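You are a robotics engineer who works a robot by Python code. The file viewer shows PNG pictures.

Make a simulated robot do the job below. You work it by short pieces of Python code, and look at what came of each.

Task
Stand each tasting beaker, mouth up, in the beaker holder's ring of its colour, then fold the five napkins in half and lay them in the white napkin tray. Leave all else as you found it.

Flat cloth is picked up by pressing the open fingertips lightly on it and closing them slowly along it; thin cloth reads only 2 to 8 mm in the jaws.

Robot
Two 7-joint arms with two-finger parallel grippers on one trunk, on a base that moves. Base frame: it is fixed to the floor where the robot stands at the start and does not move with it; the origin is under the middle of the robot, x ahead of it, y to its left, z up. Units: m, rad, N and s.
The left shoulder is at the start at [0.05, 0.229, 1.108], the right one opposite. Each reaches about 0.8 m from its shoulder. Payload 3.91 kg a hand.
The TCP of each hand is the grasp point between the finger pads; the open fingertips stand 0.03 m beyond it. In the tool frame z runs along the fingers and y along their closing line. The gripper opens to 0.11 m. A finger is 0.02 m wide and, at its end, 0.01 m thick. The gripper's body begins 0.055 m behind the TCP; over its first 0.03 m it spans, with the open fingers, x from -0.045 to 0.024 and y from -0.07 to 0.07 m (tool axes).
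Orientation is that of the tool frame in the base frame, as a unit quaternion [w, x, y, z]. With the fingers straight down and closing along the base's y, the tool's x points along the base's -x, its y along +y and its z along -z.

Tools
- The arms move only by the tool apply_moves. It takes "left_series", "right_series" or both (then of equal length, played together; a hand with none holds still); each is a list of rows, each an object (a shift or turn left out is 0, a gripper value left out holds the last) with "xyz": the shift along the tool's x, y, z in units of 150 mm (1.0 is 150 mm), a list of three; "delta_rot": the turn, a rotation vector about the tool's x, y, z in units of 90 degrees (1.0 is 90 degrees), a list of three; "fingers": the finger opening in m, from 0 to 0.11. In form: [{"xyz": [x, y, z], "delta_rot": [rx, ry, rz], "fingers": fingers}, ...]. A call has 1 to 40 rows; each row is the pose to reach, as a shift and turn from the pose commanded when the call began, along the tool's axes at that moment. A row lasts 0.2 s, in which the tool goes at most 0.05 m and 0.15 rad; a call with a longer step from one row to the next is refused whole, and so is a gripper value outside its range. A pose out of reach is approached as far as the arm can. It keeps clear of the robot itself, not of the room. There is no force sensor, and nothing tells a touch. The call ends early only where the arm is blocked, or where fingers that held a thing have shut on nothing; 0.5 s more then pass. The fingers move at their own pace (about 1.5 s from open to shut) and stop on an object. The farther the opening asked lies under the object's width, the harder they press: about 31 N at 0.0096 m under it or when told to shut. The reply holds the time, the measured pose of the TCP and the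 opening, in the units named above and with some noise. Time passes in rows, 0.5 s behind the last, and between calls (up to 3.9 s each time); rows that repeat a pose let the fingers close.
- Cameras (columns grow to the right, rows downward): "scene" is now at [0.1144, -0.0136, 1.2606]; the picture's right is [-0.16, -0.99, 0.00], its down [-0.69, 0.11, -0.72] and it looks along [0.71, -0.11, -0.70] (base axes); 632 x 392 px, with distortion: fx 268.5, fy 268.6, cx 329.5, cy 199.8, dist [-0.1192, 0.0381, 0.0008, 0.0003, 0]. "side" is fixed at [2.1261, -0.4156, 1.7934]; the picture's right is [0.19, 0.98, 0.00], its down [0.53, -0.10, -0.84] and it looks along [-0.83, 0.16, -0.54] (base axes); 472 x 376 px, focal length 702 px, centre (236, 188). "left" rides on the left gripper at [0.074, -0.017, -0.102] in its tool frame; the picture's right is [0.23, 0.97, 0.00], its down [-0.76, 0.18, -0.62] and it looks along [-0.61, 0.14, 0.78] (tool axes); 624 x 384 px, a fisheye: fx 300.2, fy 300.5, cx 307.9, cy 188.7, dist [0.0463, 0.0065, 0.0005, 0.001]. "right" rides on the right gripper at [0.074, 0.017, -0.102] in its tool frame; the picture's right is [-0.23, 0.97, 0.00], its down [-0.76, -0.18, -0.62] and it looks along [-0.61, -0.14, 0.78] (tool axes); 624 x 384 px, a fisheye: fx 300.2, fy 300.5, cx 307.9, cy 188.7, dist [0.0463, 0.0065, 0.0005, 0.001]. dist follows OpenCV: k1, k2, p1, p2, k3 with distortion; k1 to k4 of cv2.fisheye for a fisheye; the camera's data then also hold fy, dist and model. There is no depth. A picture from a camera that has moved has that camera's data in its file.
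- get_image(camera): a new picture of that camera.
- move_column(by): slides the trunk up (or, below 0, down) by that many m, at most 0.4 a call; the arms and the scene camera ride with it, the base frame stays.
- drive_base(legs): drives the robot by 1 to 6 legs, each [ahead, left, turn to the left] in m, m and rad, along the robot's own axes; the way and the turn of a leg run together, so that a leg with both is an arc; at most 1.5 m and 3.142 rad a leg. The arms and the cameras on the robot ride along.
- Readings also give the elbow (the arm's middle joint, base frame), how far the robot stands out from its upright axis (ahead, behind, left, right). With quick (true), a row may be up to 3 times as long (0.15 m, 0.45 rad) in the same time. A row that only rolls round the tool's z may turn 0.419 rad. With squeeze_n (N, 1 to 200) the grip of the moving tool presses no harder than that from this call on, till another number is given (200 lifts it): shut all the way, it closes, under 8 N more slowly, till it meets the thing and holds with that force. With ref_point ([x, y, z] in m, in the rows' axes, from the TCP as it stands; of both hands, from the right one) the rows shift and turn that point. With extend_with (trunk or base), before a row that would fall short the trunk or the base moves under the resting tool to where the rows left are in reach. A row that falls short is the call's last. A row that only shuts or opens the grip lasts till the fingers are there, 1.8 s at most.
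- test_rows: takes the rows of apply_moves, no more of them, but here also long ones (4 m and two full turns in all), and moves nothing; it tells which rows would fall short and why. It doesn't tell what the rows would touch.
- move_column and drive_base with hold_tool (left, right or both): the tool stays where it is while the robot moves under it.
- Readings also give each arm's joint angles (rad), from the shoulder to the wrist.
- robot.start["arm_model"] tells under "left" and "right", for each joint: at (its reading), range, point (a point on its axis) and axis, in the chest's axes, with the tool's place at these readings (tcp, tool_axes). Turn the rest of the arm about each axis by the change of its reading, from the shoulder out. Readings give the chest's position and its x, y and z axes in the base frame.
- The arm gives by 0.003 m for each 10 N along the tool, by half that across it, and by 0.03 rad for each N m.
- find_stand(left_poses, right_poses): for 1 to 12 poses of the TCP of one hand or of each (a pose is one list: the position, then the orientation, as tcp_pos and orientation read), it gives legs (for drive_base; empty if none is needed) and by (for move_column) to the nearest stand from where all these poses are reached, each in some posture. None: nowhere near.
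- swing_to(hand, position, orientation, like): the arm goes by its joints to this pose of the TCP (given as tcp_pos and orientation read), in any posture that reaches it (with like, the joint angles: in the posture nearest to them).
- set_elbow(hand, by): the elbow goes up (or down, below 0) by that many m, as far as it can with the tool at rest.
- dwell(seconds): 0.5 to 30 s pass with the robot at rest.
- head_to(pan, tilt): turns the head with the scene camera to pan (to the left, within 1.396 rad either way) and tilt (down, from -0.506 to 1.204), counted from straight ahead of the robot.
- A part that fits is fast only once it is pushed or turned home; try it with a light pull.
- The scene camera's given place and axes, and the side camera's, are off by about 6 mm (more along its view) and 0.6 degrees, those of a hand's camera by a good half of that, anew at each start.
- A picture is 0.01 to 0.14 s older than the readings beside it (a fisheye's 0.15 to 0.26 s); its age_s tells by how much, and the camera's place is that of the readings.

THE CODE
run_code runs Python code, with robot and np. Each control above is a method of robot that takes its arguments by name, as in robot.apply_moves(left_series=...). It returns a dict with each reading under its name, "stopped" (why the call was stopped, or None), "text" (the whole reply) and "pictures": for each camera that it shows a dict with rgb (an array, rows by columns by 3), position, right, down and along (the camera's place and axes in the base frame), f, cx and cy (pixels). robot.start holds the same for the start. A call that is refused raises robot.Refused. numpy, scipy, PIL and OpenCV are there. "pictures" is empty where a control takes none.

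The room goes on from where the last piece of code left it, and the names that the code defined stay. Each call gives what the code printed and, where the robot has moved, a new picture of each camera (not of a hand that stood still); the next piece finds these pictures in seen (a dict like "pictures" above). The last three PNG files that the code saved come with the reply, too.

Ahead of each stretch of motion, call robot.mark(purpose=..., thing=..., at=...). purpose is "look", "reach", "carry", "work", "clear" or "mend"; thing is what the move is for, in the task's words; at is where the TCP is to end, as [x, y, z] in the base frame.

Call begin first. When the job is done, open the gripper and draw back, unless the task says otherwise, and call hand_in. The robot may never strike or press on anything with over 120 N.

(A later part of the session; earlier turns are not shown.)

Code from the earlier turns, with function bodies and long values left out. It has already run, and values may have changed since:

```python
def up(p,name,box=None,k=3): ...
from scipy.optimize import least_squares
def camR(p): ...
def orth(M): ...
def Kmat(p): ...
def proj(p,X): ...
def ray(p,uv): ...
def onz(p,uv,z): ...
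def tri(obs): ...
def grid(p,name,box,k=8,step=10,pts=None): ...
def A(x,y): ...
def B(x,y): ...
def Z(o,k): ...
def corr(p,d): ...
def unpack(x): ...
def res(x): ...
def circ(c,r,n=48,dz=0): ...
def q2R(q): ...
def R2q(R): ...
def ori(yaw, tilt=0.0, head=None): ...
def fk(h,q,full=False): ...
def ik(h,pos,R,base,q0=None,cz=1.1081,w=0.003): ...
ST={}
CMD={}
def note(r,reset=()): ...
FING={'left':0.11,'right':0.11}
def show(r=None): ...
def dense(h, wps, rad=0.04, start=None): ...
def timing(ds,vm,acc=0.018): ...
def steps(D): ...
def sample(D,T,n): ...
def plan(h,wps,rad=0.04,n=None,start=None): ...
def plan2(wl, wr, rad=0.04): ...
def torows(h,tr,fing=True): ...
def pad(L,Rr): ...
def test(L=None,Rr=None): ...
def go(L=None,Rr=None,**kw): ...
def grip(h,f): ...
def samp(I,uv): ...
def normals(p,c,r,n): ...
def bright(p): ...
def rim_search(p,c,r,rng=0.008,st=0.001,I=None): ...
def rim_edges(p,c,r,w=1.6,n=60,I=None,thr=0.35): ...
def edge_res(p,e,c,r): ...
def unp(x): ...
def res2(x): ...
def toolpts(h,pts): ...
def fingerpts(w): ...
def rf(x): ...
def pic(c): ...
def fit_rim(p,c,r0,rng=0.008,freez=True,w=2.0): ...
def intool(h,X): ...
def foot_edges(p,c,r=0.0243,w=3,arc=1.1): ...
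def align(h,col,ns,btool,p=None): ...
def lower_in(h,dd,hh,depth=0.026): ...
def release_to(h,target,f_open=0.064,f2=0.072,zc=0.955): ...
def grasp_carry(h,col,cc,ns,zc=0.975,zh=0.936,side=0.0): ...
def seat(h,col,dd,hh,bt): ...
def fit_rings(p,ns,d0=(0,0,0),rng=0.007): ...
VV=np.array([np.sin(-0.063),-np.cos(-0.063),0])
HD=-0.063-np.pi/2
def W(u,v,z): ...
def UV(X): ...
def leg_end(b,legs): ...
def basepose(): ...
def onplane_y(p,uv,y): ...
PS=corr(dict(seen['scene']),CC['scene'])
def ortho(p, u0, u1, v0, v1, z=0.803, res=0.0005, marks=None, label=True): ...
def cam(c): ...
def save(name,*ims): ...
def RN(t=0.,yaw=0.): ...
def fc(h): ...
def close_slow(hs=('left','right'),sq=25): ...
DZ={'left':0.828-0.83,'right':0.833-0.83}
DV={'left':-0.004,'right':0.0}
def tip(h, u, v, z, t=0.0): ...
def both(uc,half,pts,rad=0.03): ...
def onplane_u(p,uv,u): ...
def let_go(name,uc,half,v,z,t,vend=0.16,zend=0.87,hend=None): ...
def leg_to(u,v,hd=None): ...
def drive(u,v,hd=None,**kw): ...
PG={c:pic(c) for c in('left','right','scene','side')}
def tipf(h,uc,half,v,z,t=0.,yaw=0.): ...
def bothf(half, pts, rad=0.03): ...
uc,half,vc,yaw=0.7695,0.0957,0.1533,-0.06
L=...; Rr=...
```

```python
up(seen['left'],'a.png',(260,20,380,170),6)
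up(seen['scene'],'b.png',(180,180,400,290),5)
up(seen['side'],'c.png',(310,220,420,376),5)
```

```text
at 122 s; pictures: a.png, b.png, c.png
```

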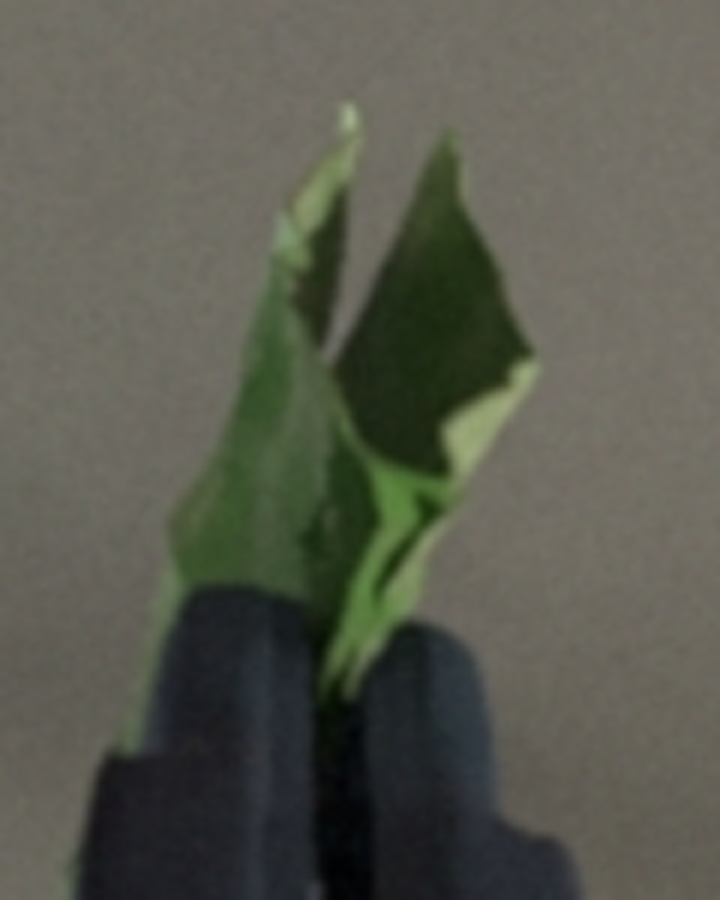

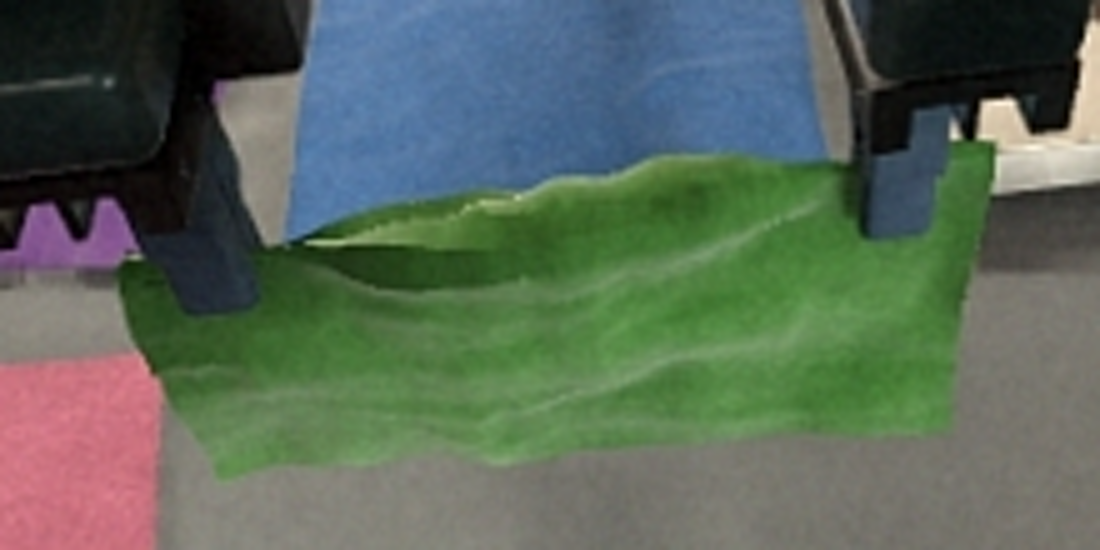

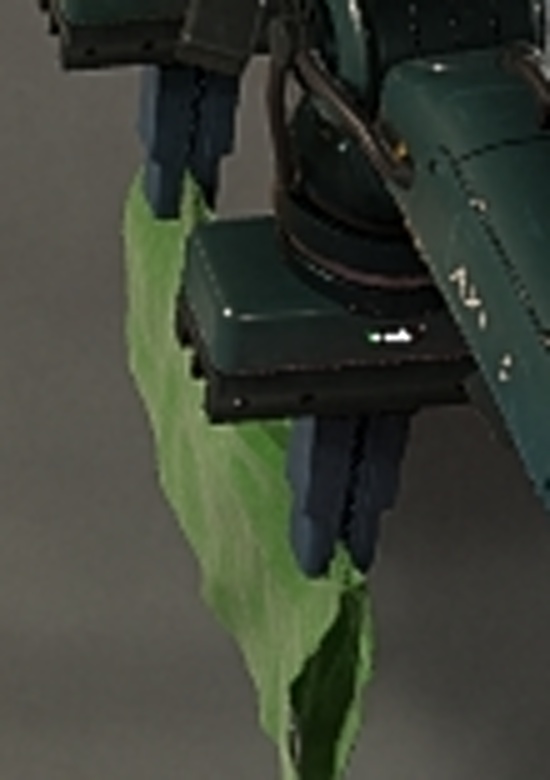

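```python
UT=0.461
robot.mark(purpose='carry',thing='green napkin',at=tipf('left',UT,half,0.438,0.83,0.58)[0].tolist())
drive(0.458,-0.175); print(fc('left'),fc('right'))
def over_tray(half,dv,dz):
    L,Rr=bothf(half,[(UT,0.55+dv,0.958+dz*0.5,0.75,0,None,0.035),(UT,0.595+dv,0.93+dz,0.82,0,None,0.025)])
    r=test(L,Rr); assert 'every row' in r['text']
    go(L,Rr); show()
over_tray(half,-0.024,0.005)
up(pic('side'),'a.png',(100,130,280,330),4)
```

```text
leg [-0.    -0.301  0.   ] now [ 0.4574 -0.1742] heading err 0.0059 None
[0.5588 0.1836 0.9563] [0.3712 0.1909 0.954 ]
13 rows: every row is in reach
t 128.8 stopped None base [0.9495, 0.3555, -1.627] chest [0.9545, 0.3537, 1.1073] out [0.75, 0.3, 0.36, 0.36]
left [ 1.0086 -0.37    0.9535] err mm [-0.1  0.5  0. ] rot [ 0.001  0.002 -0.003] grip 0.0023 q [1.494, 0.276, -1.51, 1.058, 0.846, -1.016, -0.611] elbow [1.2279, -0.0162, 1.085]
right [ 0.8166 -0.3618  0.9589] err mm [-0.8  0.7  0.4] rot [-0.002  0.003  0.   ] grip 0.0021 q [1.606, 0.258, -1.712, 1.037, -2.161, 0.948, -0.536] elbow [0.645, 0.0158, 1.1151]
at 129 s; pictures: scene, right, left, side, a.png
```

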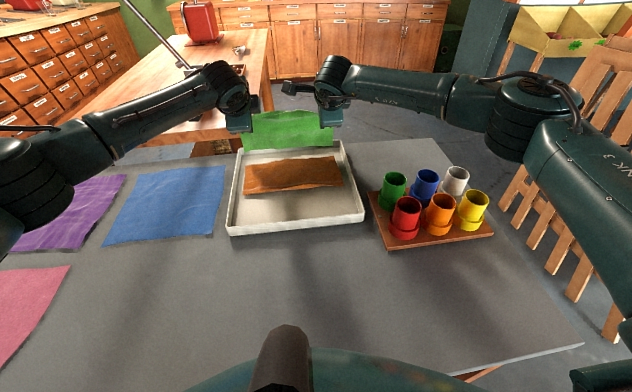

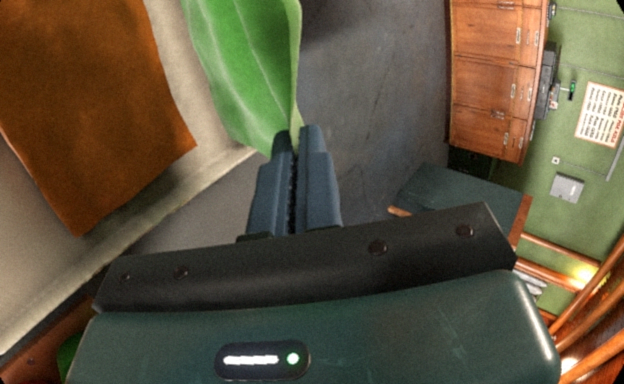

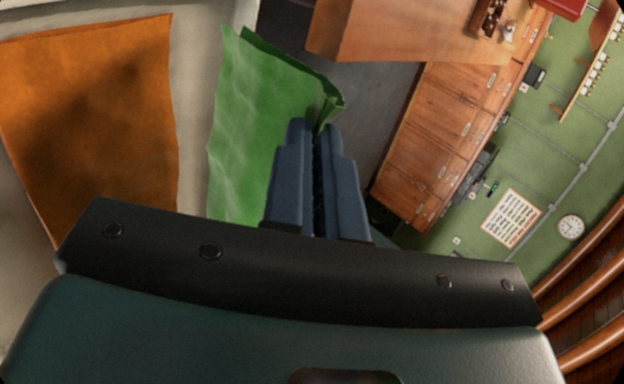

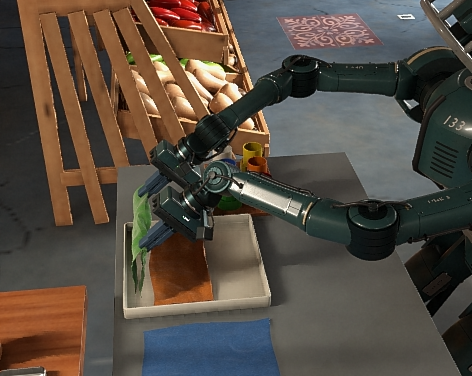

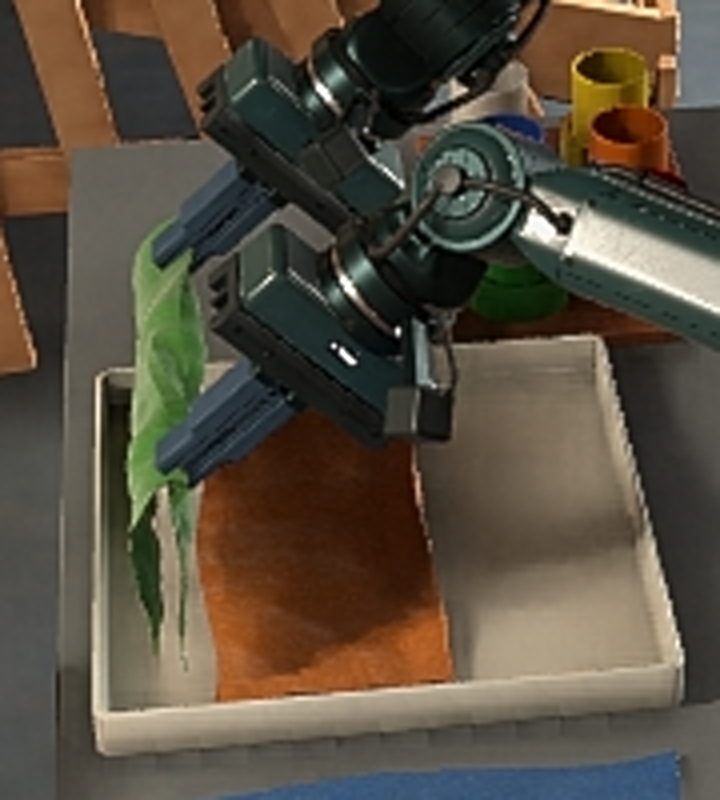

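```python
def lay(half,dv,dz,zend,tend=0.58):
    L,Rr=bothf(half,[(UT,0.576+dv,0.915+dz,0.8,0,None,0.014),(UT,0.54+dv,0.883+dz,0.74,0,None,0.016),(UT,0.495+dv,0.845+dz,0.66,0,None,0.016),(UT,0.462+dv,zend,tend,0,None,0.014)])
    r=test(L,Rr); assert 'every row' in r['text']
    go(L,Rr); show()
lay(half,-0.024,0.008,0.829)
up(pic('side'),'a.png',(100,160,300,330),5)
```

```text
12 rows: every row is in reach
t 133.5 stopped None base [0.9495, 0.3555, -1.627] chest [0.9544, 0.3536, 1.1081] out [0.62, 0.3, 0.41, 0.41]
left [ 1.0166 -0.2431  0.8518] err mm [-0.1  0.2 -0.3] rot [ 0.004 -0.003 -0.003] grip 0.0023 q [1.36, 0.463, -1.58, 1.527, 0.848, -1.213, -0.375] elbow [1.284, 0.004, 1.0481]
right [ 0.8249 -0.2345  0.8571] err mm [-0.5  0.7  0. ] rot [ 0.002 -0.002  0.001] grip 0.0021 q [1.52, 0.443, -1.789, 1.522, -2.178, 1.108, -0.274] elbow [0.5909, 0.036, 1.0891]
at 133 s; pictures: scene, right, left, side, a.png
```

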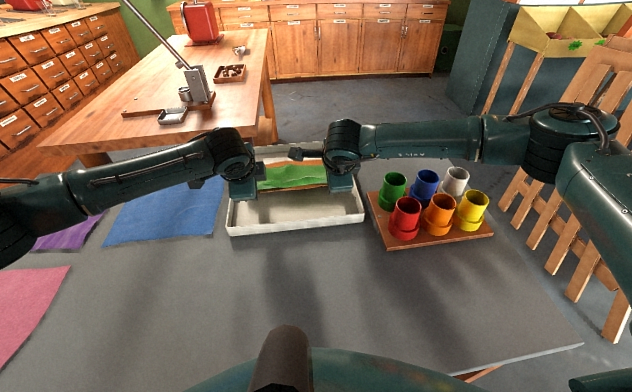

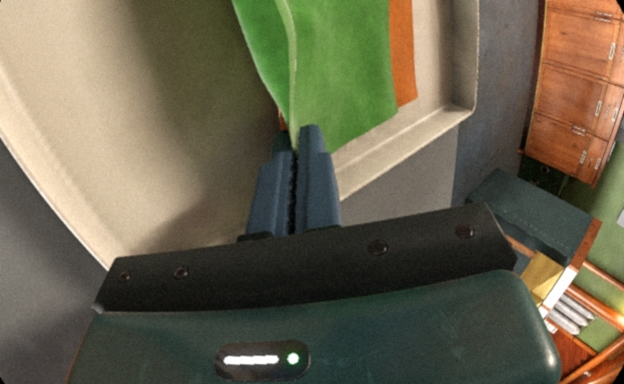

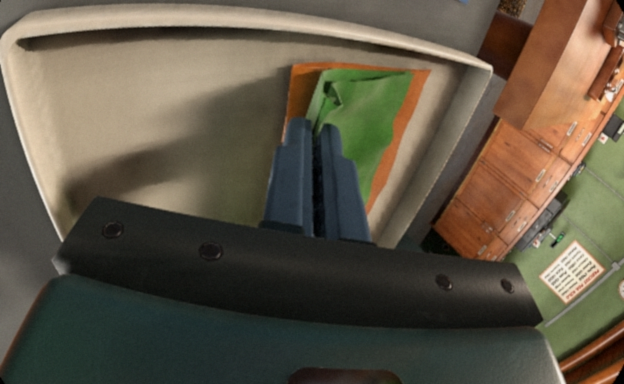

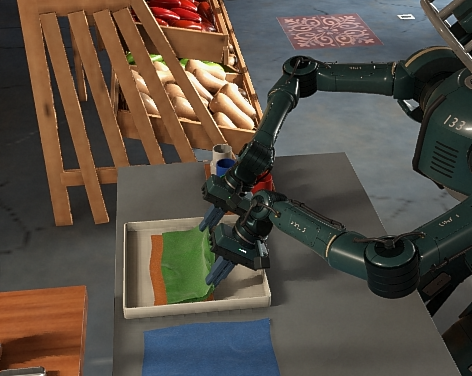

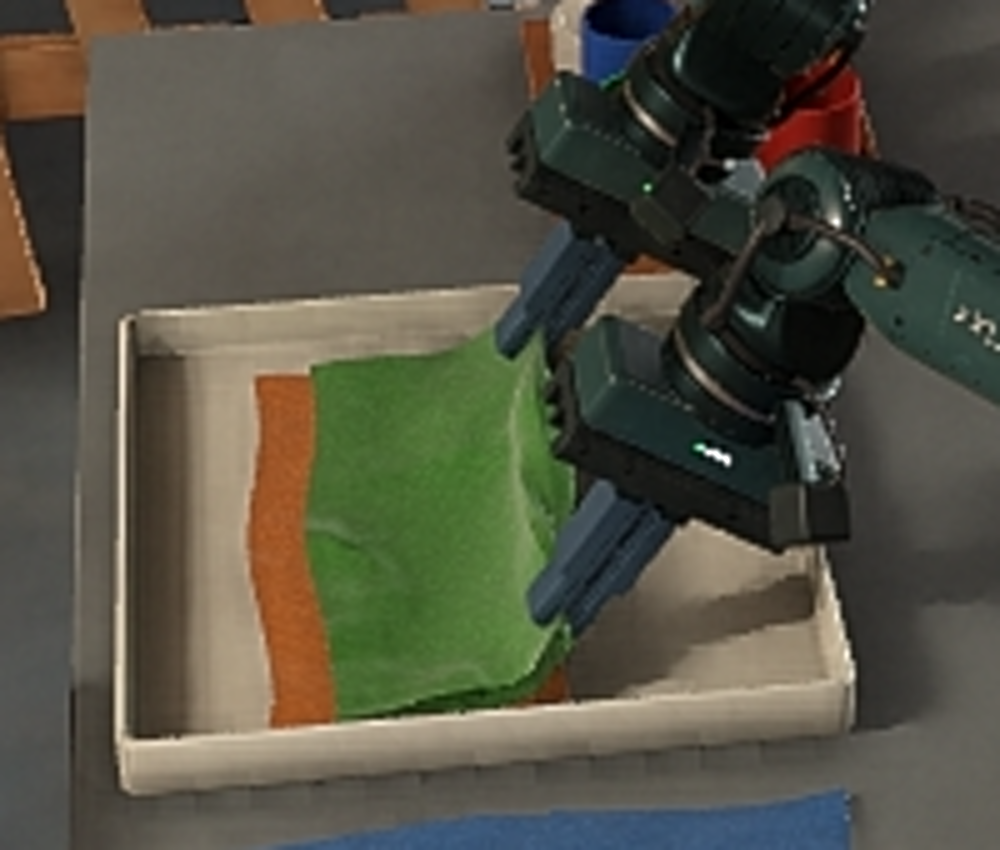

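```python
def let_go2(name,half,v,z,t,rest):
    L,Rr=bothf(half,[(UT,v,z+0.003,t,0,None,0.01)])
    e=rest[-1]
    robot.mark(purpose='clear',thing=name,at=tipf('left',e[0],half,e[1],e[2],e[3],e[4])[0].tolist())
    go([(*L[-1][:2],0.024)],[(*Rr[-1][:2],0.024)])
    go([(*L[-1][:2],0.024)],[(*Rr[-1][:2],0.024)]) if min(ST['left_grip_width'],ST['right_grip_width'])<0.015 else None
    back=0.05
    L,Rr=bothf(half,[(UT,v-back*np.sin(t)-0.008,z+0.003+back*np.cos(t),t,0,0.03,0.016)]+rest,rad=0.03)
    r=test(L,Rr); assert 'every row' in r['text']
    go(L,Rr); show()
let_go2('green napkin',half,0.438,0.829,0.58,[(UT,0.415,0.895,0,0,0.06,0.04)])
sd=pic('side'); up(sd,'a.png',(100,190,300,330),5)
save('b.png',ortho(sd,0.28,0.66,0.28,0.66,z=0.81),ortho(pic('left'),0.28,0.66,0.28,0.66,z=0.81))
```

```text
10 rows: every row is in reach
t 136.6 stopped None base [0.9495, 0.3555, -1.627] chest [0.9546, 0.3535, 1.1092] out [0.64, 0.3, 0.36, 0.35]
left [ 1.0166 -0.2361  0.9229] err mm [-0.5  0.6 -0.1] rot [ 0.002 -0.002  0.001] grip 0.0586 q [1.51, 0.253, -1.433, 1.021, 1.456, -1.646, -0.815] elbow [1.2211, -0.0169, 1.093]
right [ 0.8252 -0.2278  0.9287] err mm [-0.6  0.9  0.7] rot [-0.002 -0.004  0.001] grip 0.0611 q [1.611, 0.253, -1.618, 1.009, -1.517, 1.557, -0.813] elbow [0.6479, 0.016, 1.121]
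at 137 s; pictures: scene, right, left, side, a.png, b.png
```

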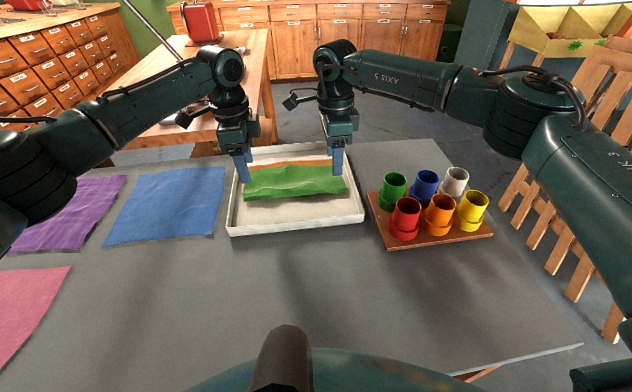

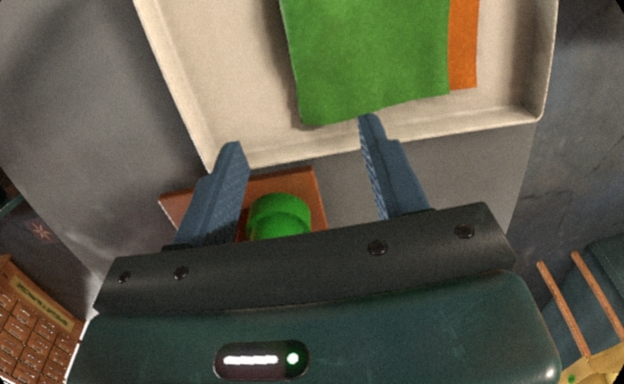

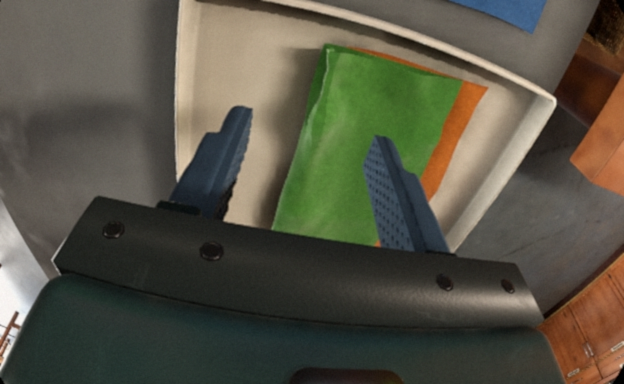

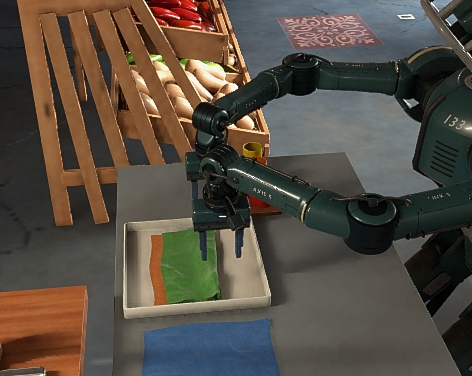

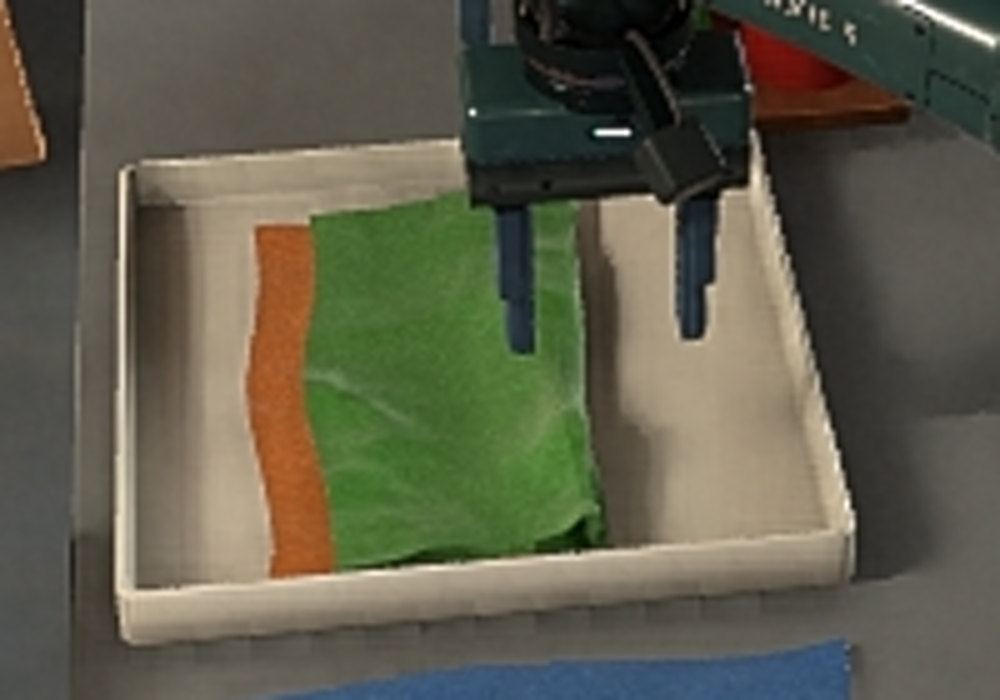

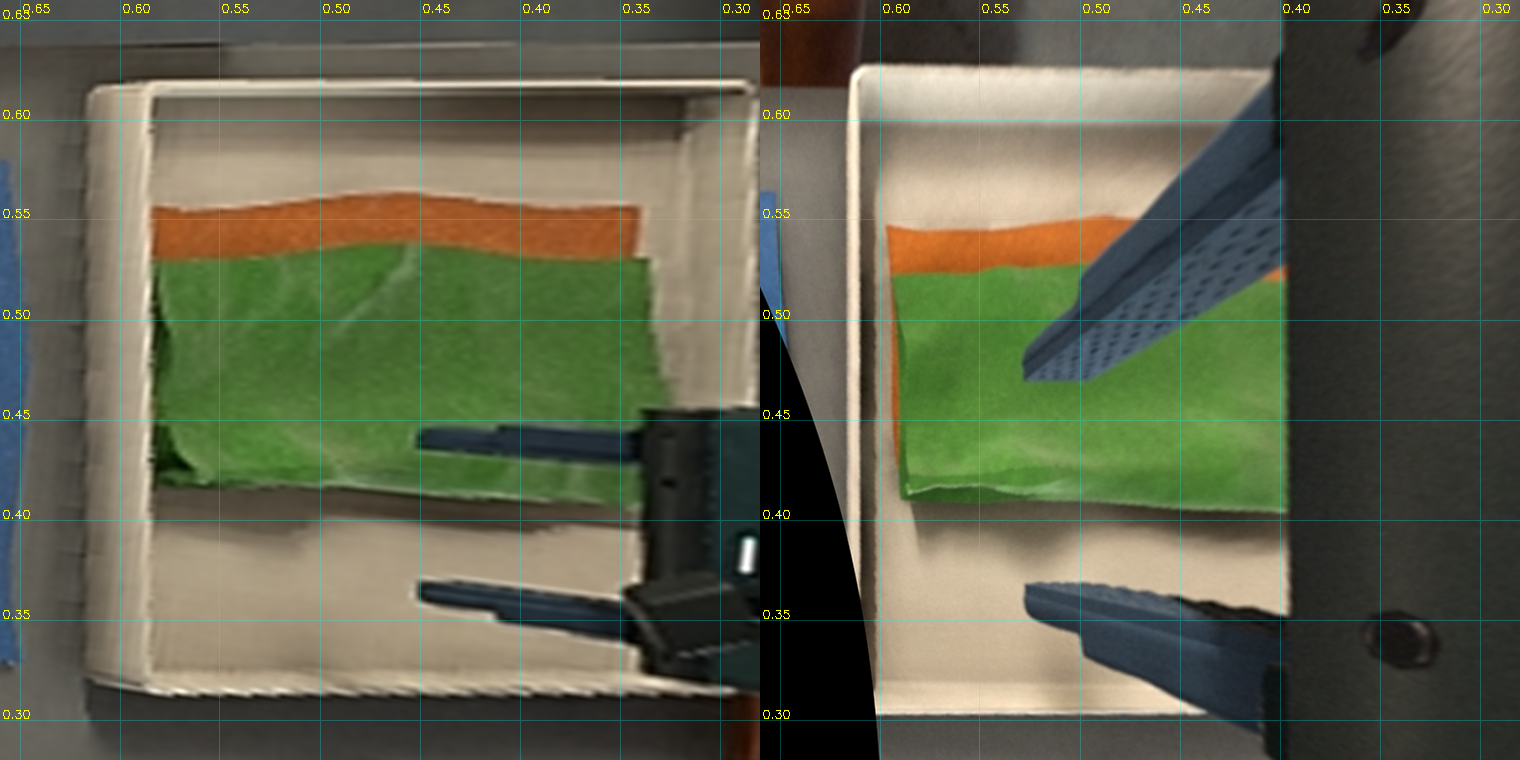

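```python
robot.mark(purpose='reach',thing='blue napkin',at=W(0.861,0.455,0.828).tolist())
drive(0.767,-0.15); show()
PG={c:pic(c) for c in('left','right','scene','side')}
print(fc('left'),fc('right'))
save('a.png',*[ortho(PG[c],0.61,0.93,0.3,0.62,marks=[fc(c)[:2]]) for c in('left','right')])
save('b.png',ortho(PG['scene'],0.6,1.25,-0.02,0.66,res=0.0008),ortho(PG['left'],0.6,1.25,-0.02,0.66,res=0.0008))
```

```text
leg [0.026 0.31  0.   ] now [ 0.7665 -0.1504] heading err 0.0043 None
t 140.0 stopped None base [1.2641, 0.3106, -1.628] chest [1.2618, 0.3103, 1.1092] out [0.64, 0.3, 0.36, 0.35]
left [ 1.3233 -0.2796  0.9229] err mm [0. 0. 0.] rot [0. 0. 0.] grip 0.0586 q [1.51, 0.253, -1.433, 1.023, 1.456, -1.646, -0.815] elbow [1.5289, -0.06, 1.0929]
right [ 1.1321 -0.271   0.9281] err mm [0. 0. 0.] rot [0. 0. 0.] grip 0.0611 q [1.611, 0.251, -1.618, 1.007, -1.518, 1.557, -0.813] elbow [0.9549, -0.0271, 1.1211]
[0.8645 0.4316 0.8959] [0.6768 0.4376 0.8941]
at 140 s; pictures: scene, right, left, side, a.png, b.png
```

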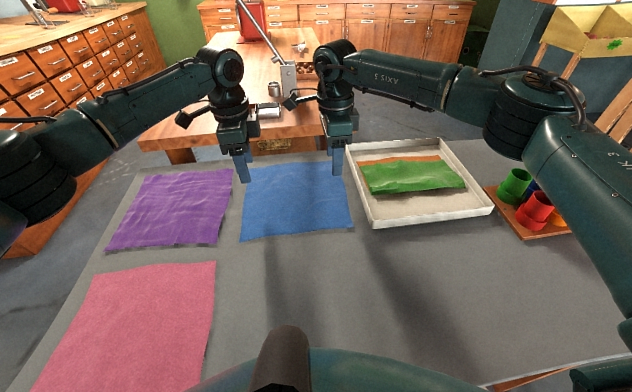

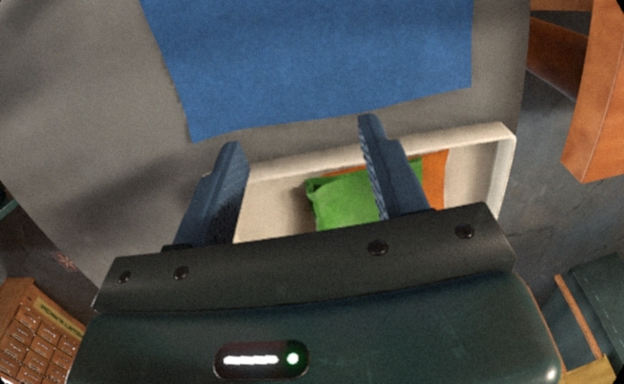

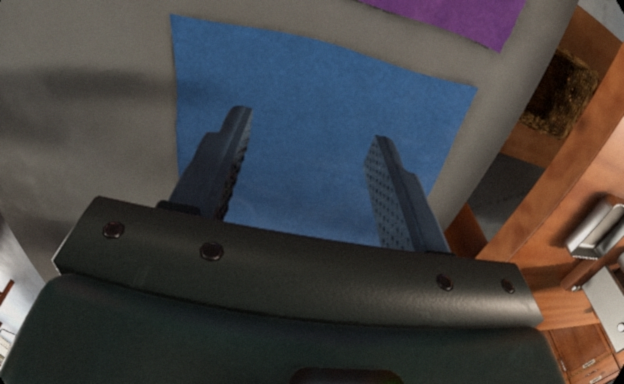

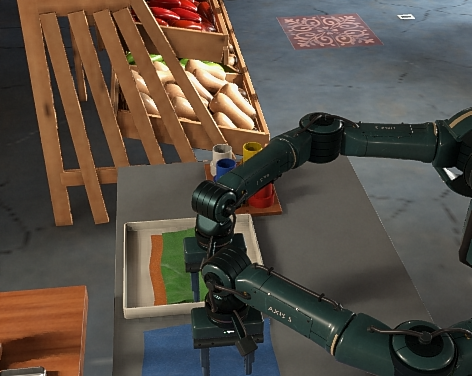

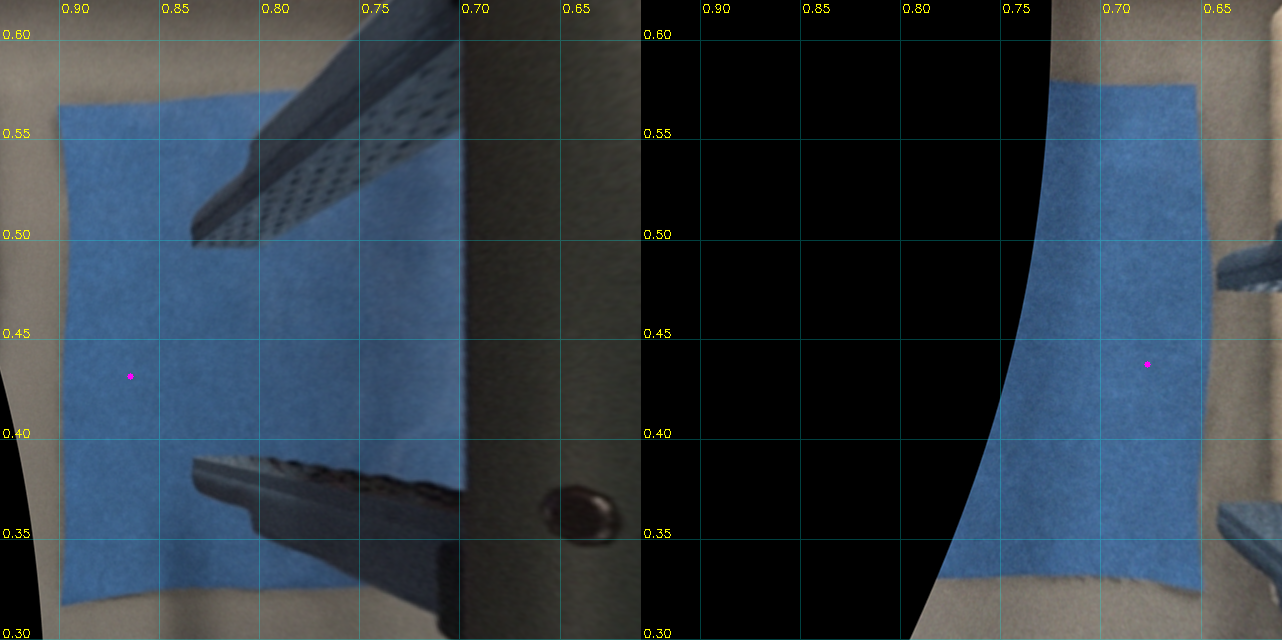

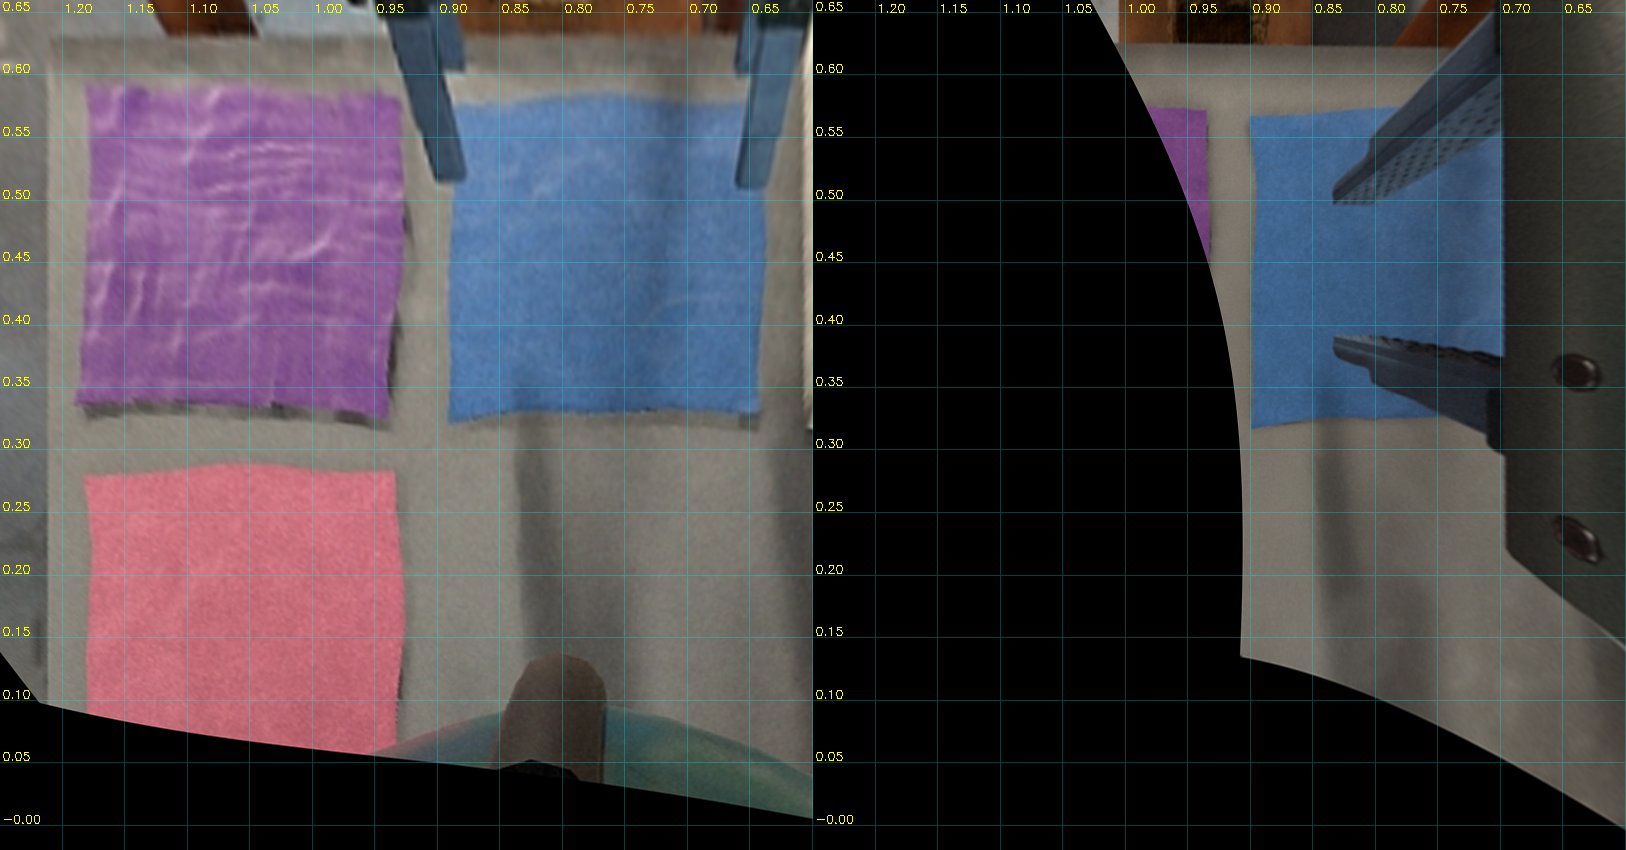

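```python
uc,half,vc,yaw=0.7715,0.0965,0.4528,0.01
L,Rr=bothf(half,[(uc,vc,0.815,0,yaw,0.052,0.025),(uc,vc,0.798,0,yaw,0.052,0.006)],rad=0.008)
r=test(L,Rr); assert 'every row' in r['text']
robot.mark(purpose='reach',thing='blue napkin',at=L[-1][0].tolist())
go(L,Rr); show()
save('a.png',*[ortho(pic(c),0.61,0.93,0.3,0.62,marks=[fc(c)[:2]]) for c in('left','right')])
```

```text
8 rows: every row is in reach
t 142.3 stopped None base [1.2644, 0.3106, -1.628] chest [1.2627, 0.3106, 1.1093] out [0.66, 0.3, 0.33, 0.32]
left [ 1.3262 -0.2927  0.8263] err mm [0.7 0.4 0.3] rot [ 0.004 -0.    -0.003] grip 0.0514 q [1.356, 0.187, -1.459, 0.852, 1.368, -1.489, -0.906] elbow [1.508, -0.0562, 1.0462]
right [ 1.133  -0.2868  0.8319] err mm [0.5 0.1 0.9] rot [-0.004 -0.002 -0.001] grip 0.0517 q [1.452, 0.164, -1.665, 0.813, -1.58, 1.405, -0.918] elbow [0.9819, -0.0301, 1.0709]
at 142 s; pictures: scene, right, left, side, a.png
```

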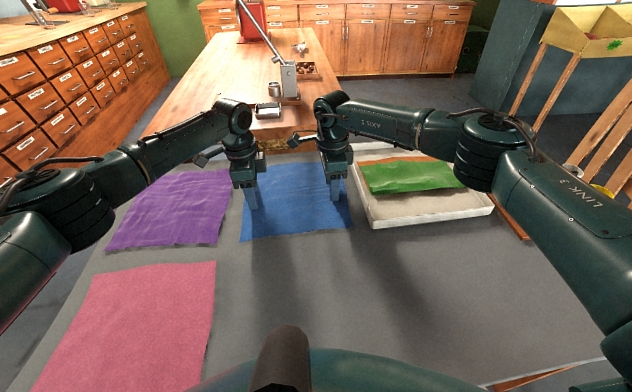

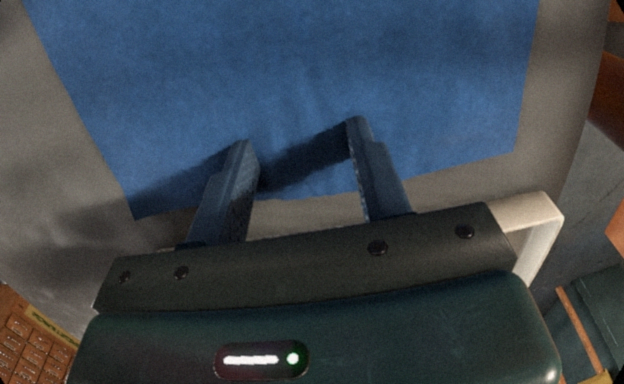

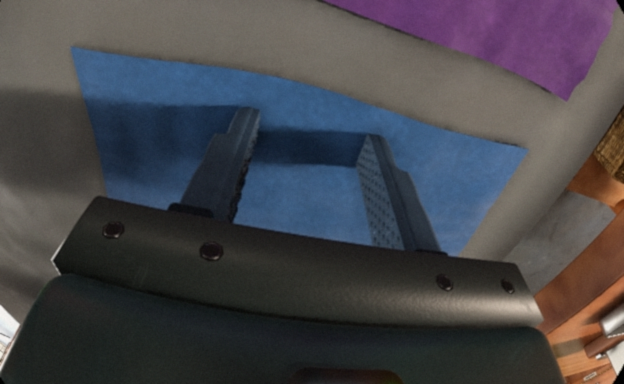

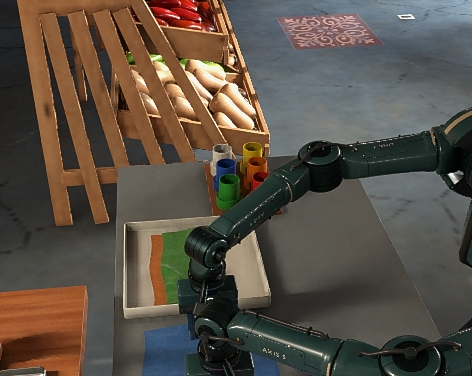

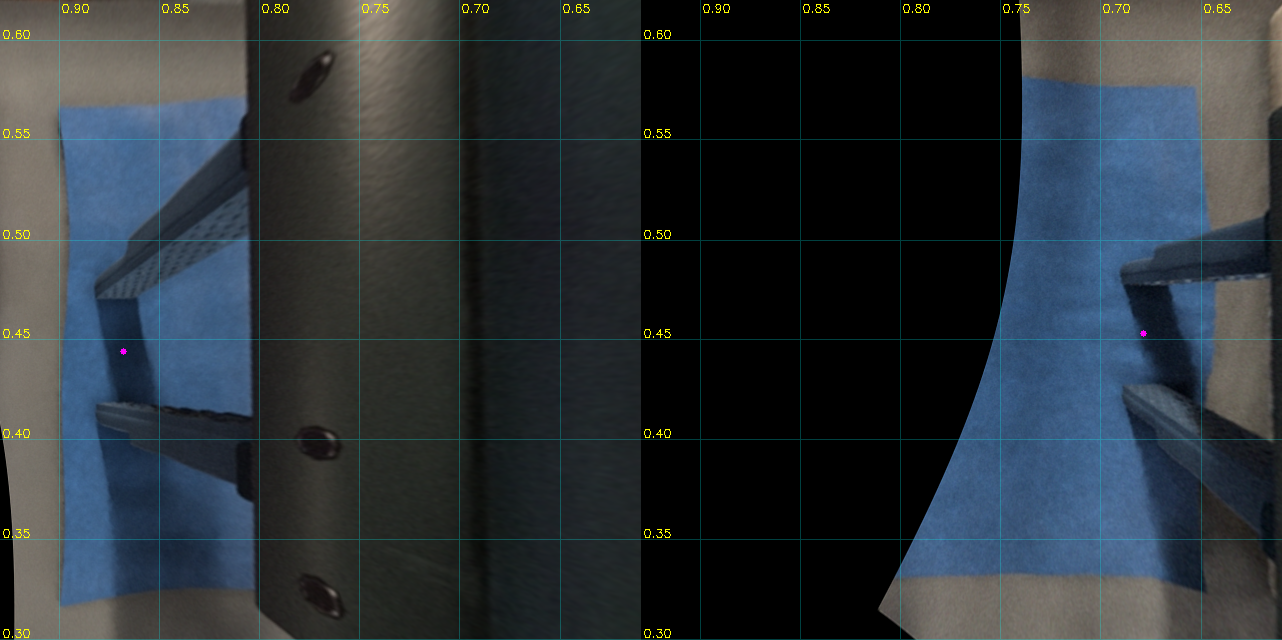

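```python
def press_close(dl,dr,sq=25):
    f0=FING['left']; fs=[f0]+list(np.arange(f0-0.006,0.006,-0.006))+[0.0,0.0]; n=len(fs)
    a=[[(CMD[h][0]+[0,0,-d-0.0006+0.0001*min(i,n-2)],CMD[h][1],float(f)) for i,f in enumerate(fs)] for h,d in(('left',dl),('right',dr))]
    return go(*a,squeeze_n=sq)
robot.mark(purpose='work',thing='blue napkin',at=CMD['left'][0].tolist())
press_close(0.0018,0.001); show()
up(np.hstack([pic('left')['rgb'][:260,150:470],pic('right')['rgb'][:260,150:470]]),'a.png',None,2)
```

```text
t 156.0 stopped None base [1.2644, 0.3106, -1.628] chest [1.2626, 0.3106, 1.1093] out [0.66, 0.3, 0.33, 0.32]
left [ 1.3256 -0.2929  0.8253] err mm [0.1 0.2 0.9] rot [ 0.004 -0.002 -0.003] grip 0.0019 q [1.354, 0.182, -1.459, 0.845, 1.365, -1.489, -0.909] elbow [1.507, -0.056, 1.0451]
right [ 1.1331 -0.2866  0.8319] err mm [0.6 0.3 1.7] rot [0.    0.    0.001] grip 0.0021 q [1.452, 0.161, -1.665, 0.81, -1.58, 1.408, -0.92] elbow [0.9829, -0.0308, 1.0709]
at 156 s; pictures: scene, right, left, side, a.png
```

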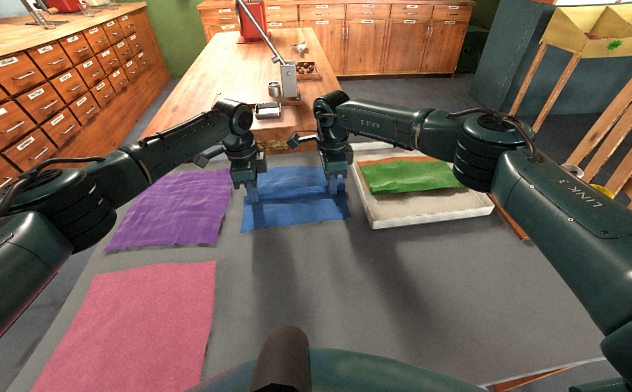

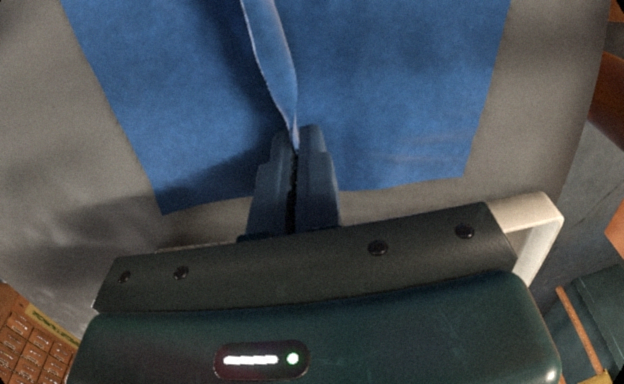

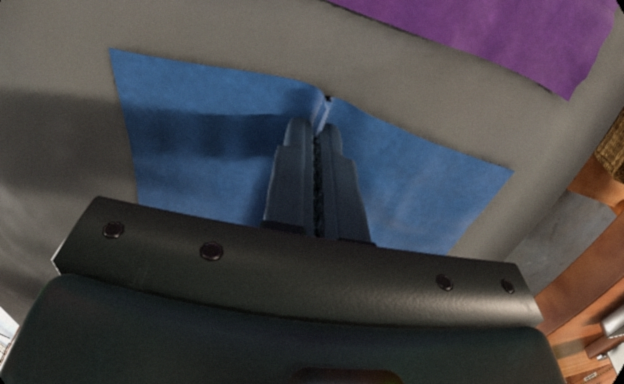

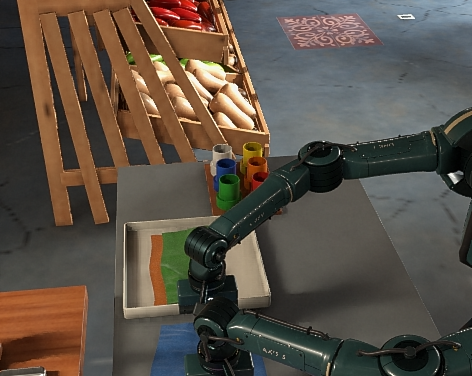

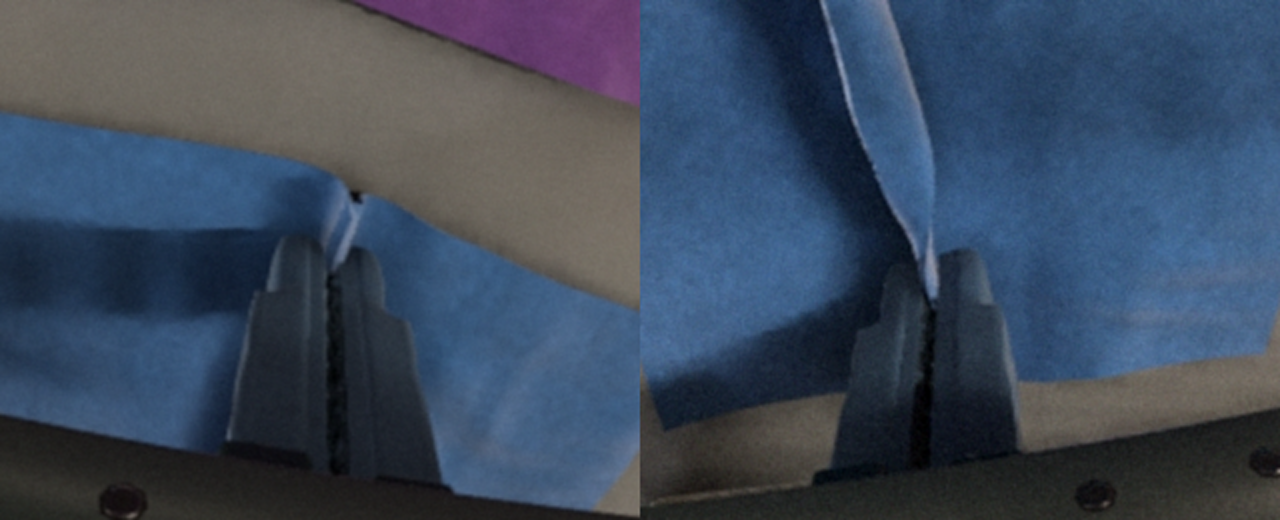

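```python
print(fc('left'),fc('right'))
save('a.png',*[ortho(cam(c),0.61,0.93,0.3,0.62,z=0.80,marks=[fc(c)[:2]]) for c in('left','right')])
save('b.png',ortho(cam('scene'),0.61,0.93,0.3,0.62),ortho(cam('side'),0.61,0.93,0.3,0.62))
```

```text
[0.8676 0.4446 0.7983] [0.6786 0.4529 0.7979]
at 156 s; pictures: a.png, b.png
```

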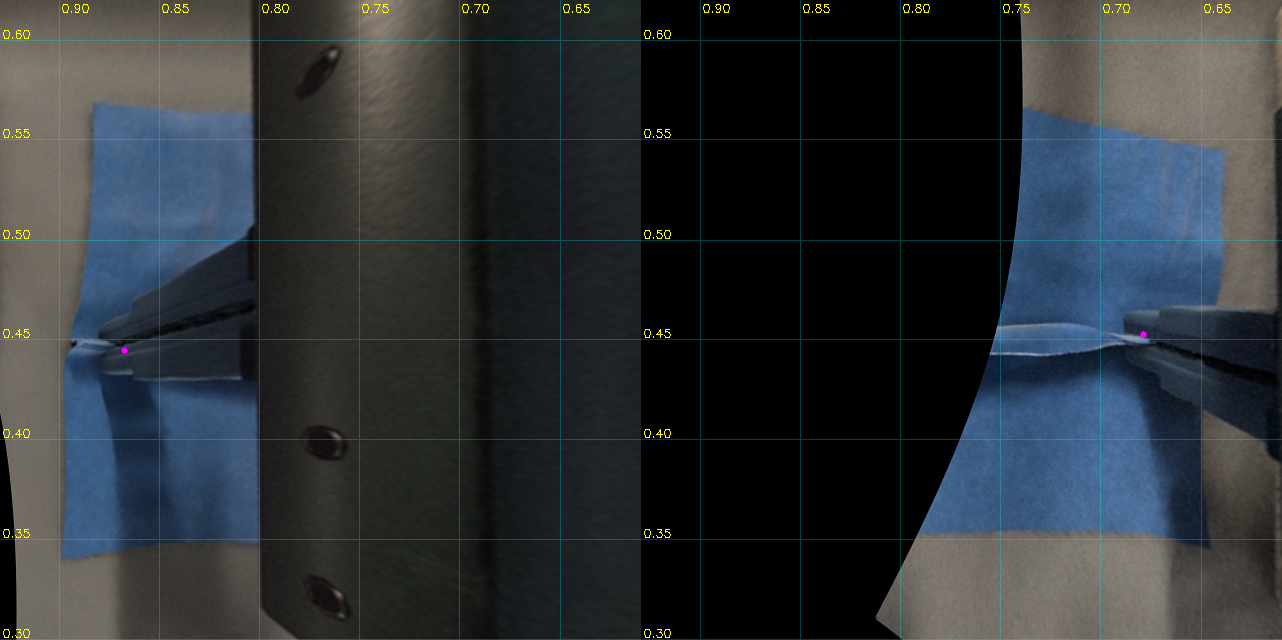

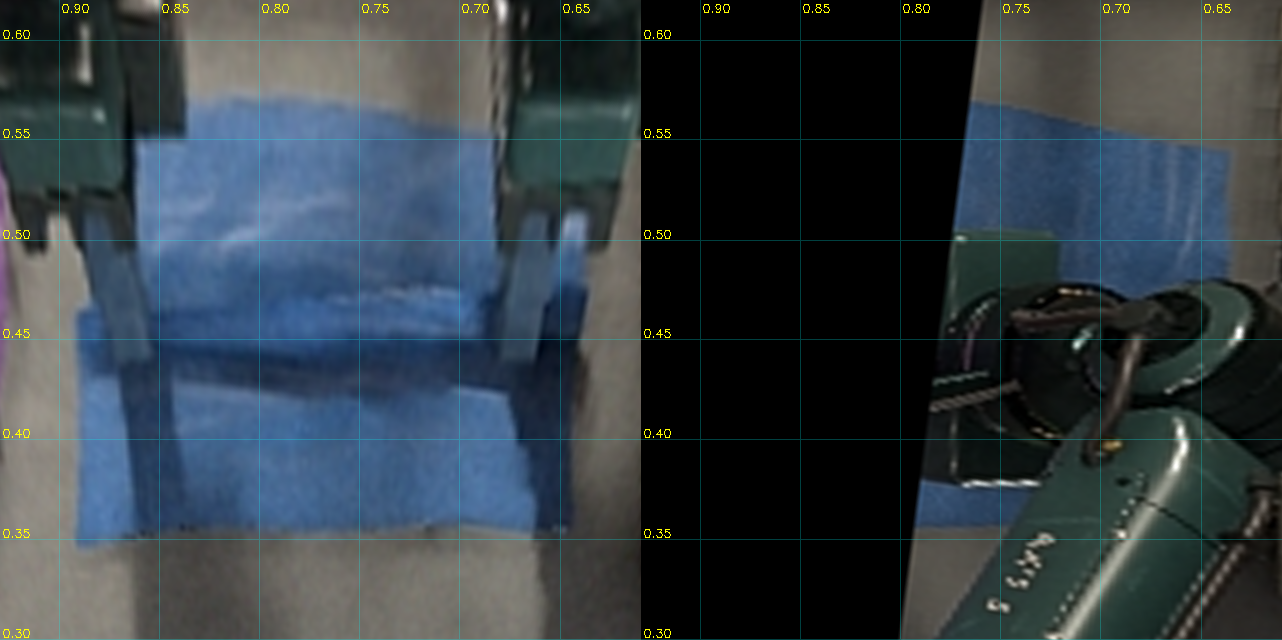

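```python
pl0=CMD['left'][0].copy(); Rl=CMD['left'][1]
robot.mark(purpose='mend',thing='blue napkin',at=(pl0+VV*0.0105).tolist())
go([(pl0+[0,0,0.005],Rl,0.02),(pl0+[0,0,0.007]+VV*0.003,Rl,0.034),(pl0+[0,0,0.007]+VV*0.0105,Rl,0.034)]); show()
p=pic('left'); print(fc('left'))
save('a.png',ortho(p,0.78,0.93,0.3,0.62,z=0.80,marks=[fc('left')[:2]]))
up(p,'b.png',(80,20,540,260),2)
```

```text
t 157.1 stopped None base [1.2644, 0.3106, -1.628] chest [1.2627, 0.3106, 1.1093] out [0.67, 0.3, 0.32, 0.32]
left [ 1.3253 -0.3033  0.8319] err mm [0.5 0.3 0.5] rot [ 0.004 -0.002 -0.003] grip 0.0338 q [1.37, 0.143, -1.449, 0.757, 1.368, -1.494, -0.958] elbow [1.495, -0.0579, 1.05]
right [ 1.1331 -0.2866  0.8319] err mm [0.6 0.3 1.7] rot [0.    0.    0.001] grip 0.0021 q [1.452, 0.161, -1.665, 0.81, -1.58, 1.408, -0.92] elbow [0.9829, -0.0308, 1.0709]
[0.868  0.455  0.8049]
at 157 s; pictures: scene, left, side, a.png, b.png
```

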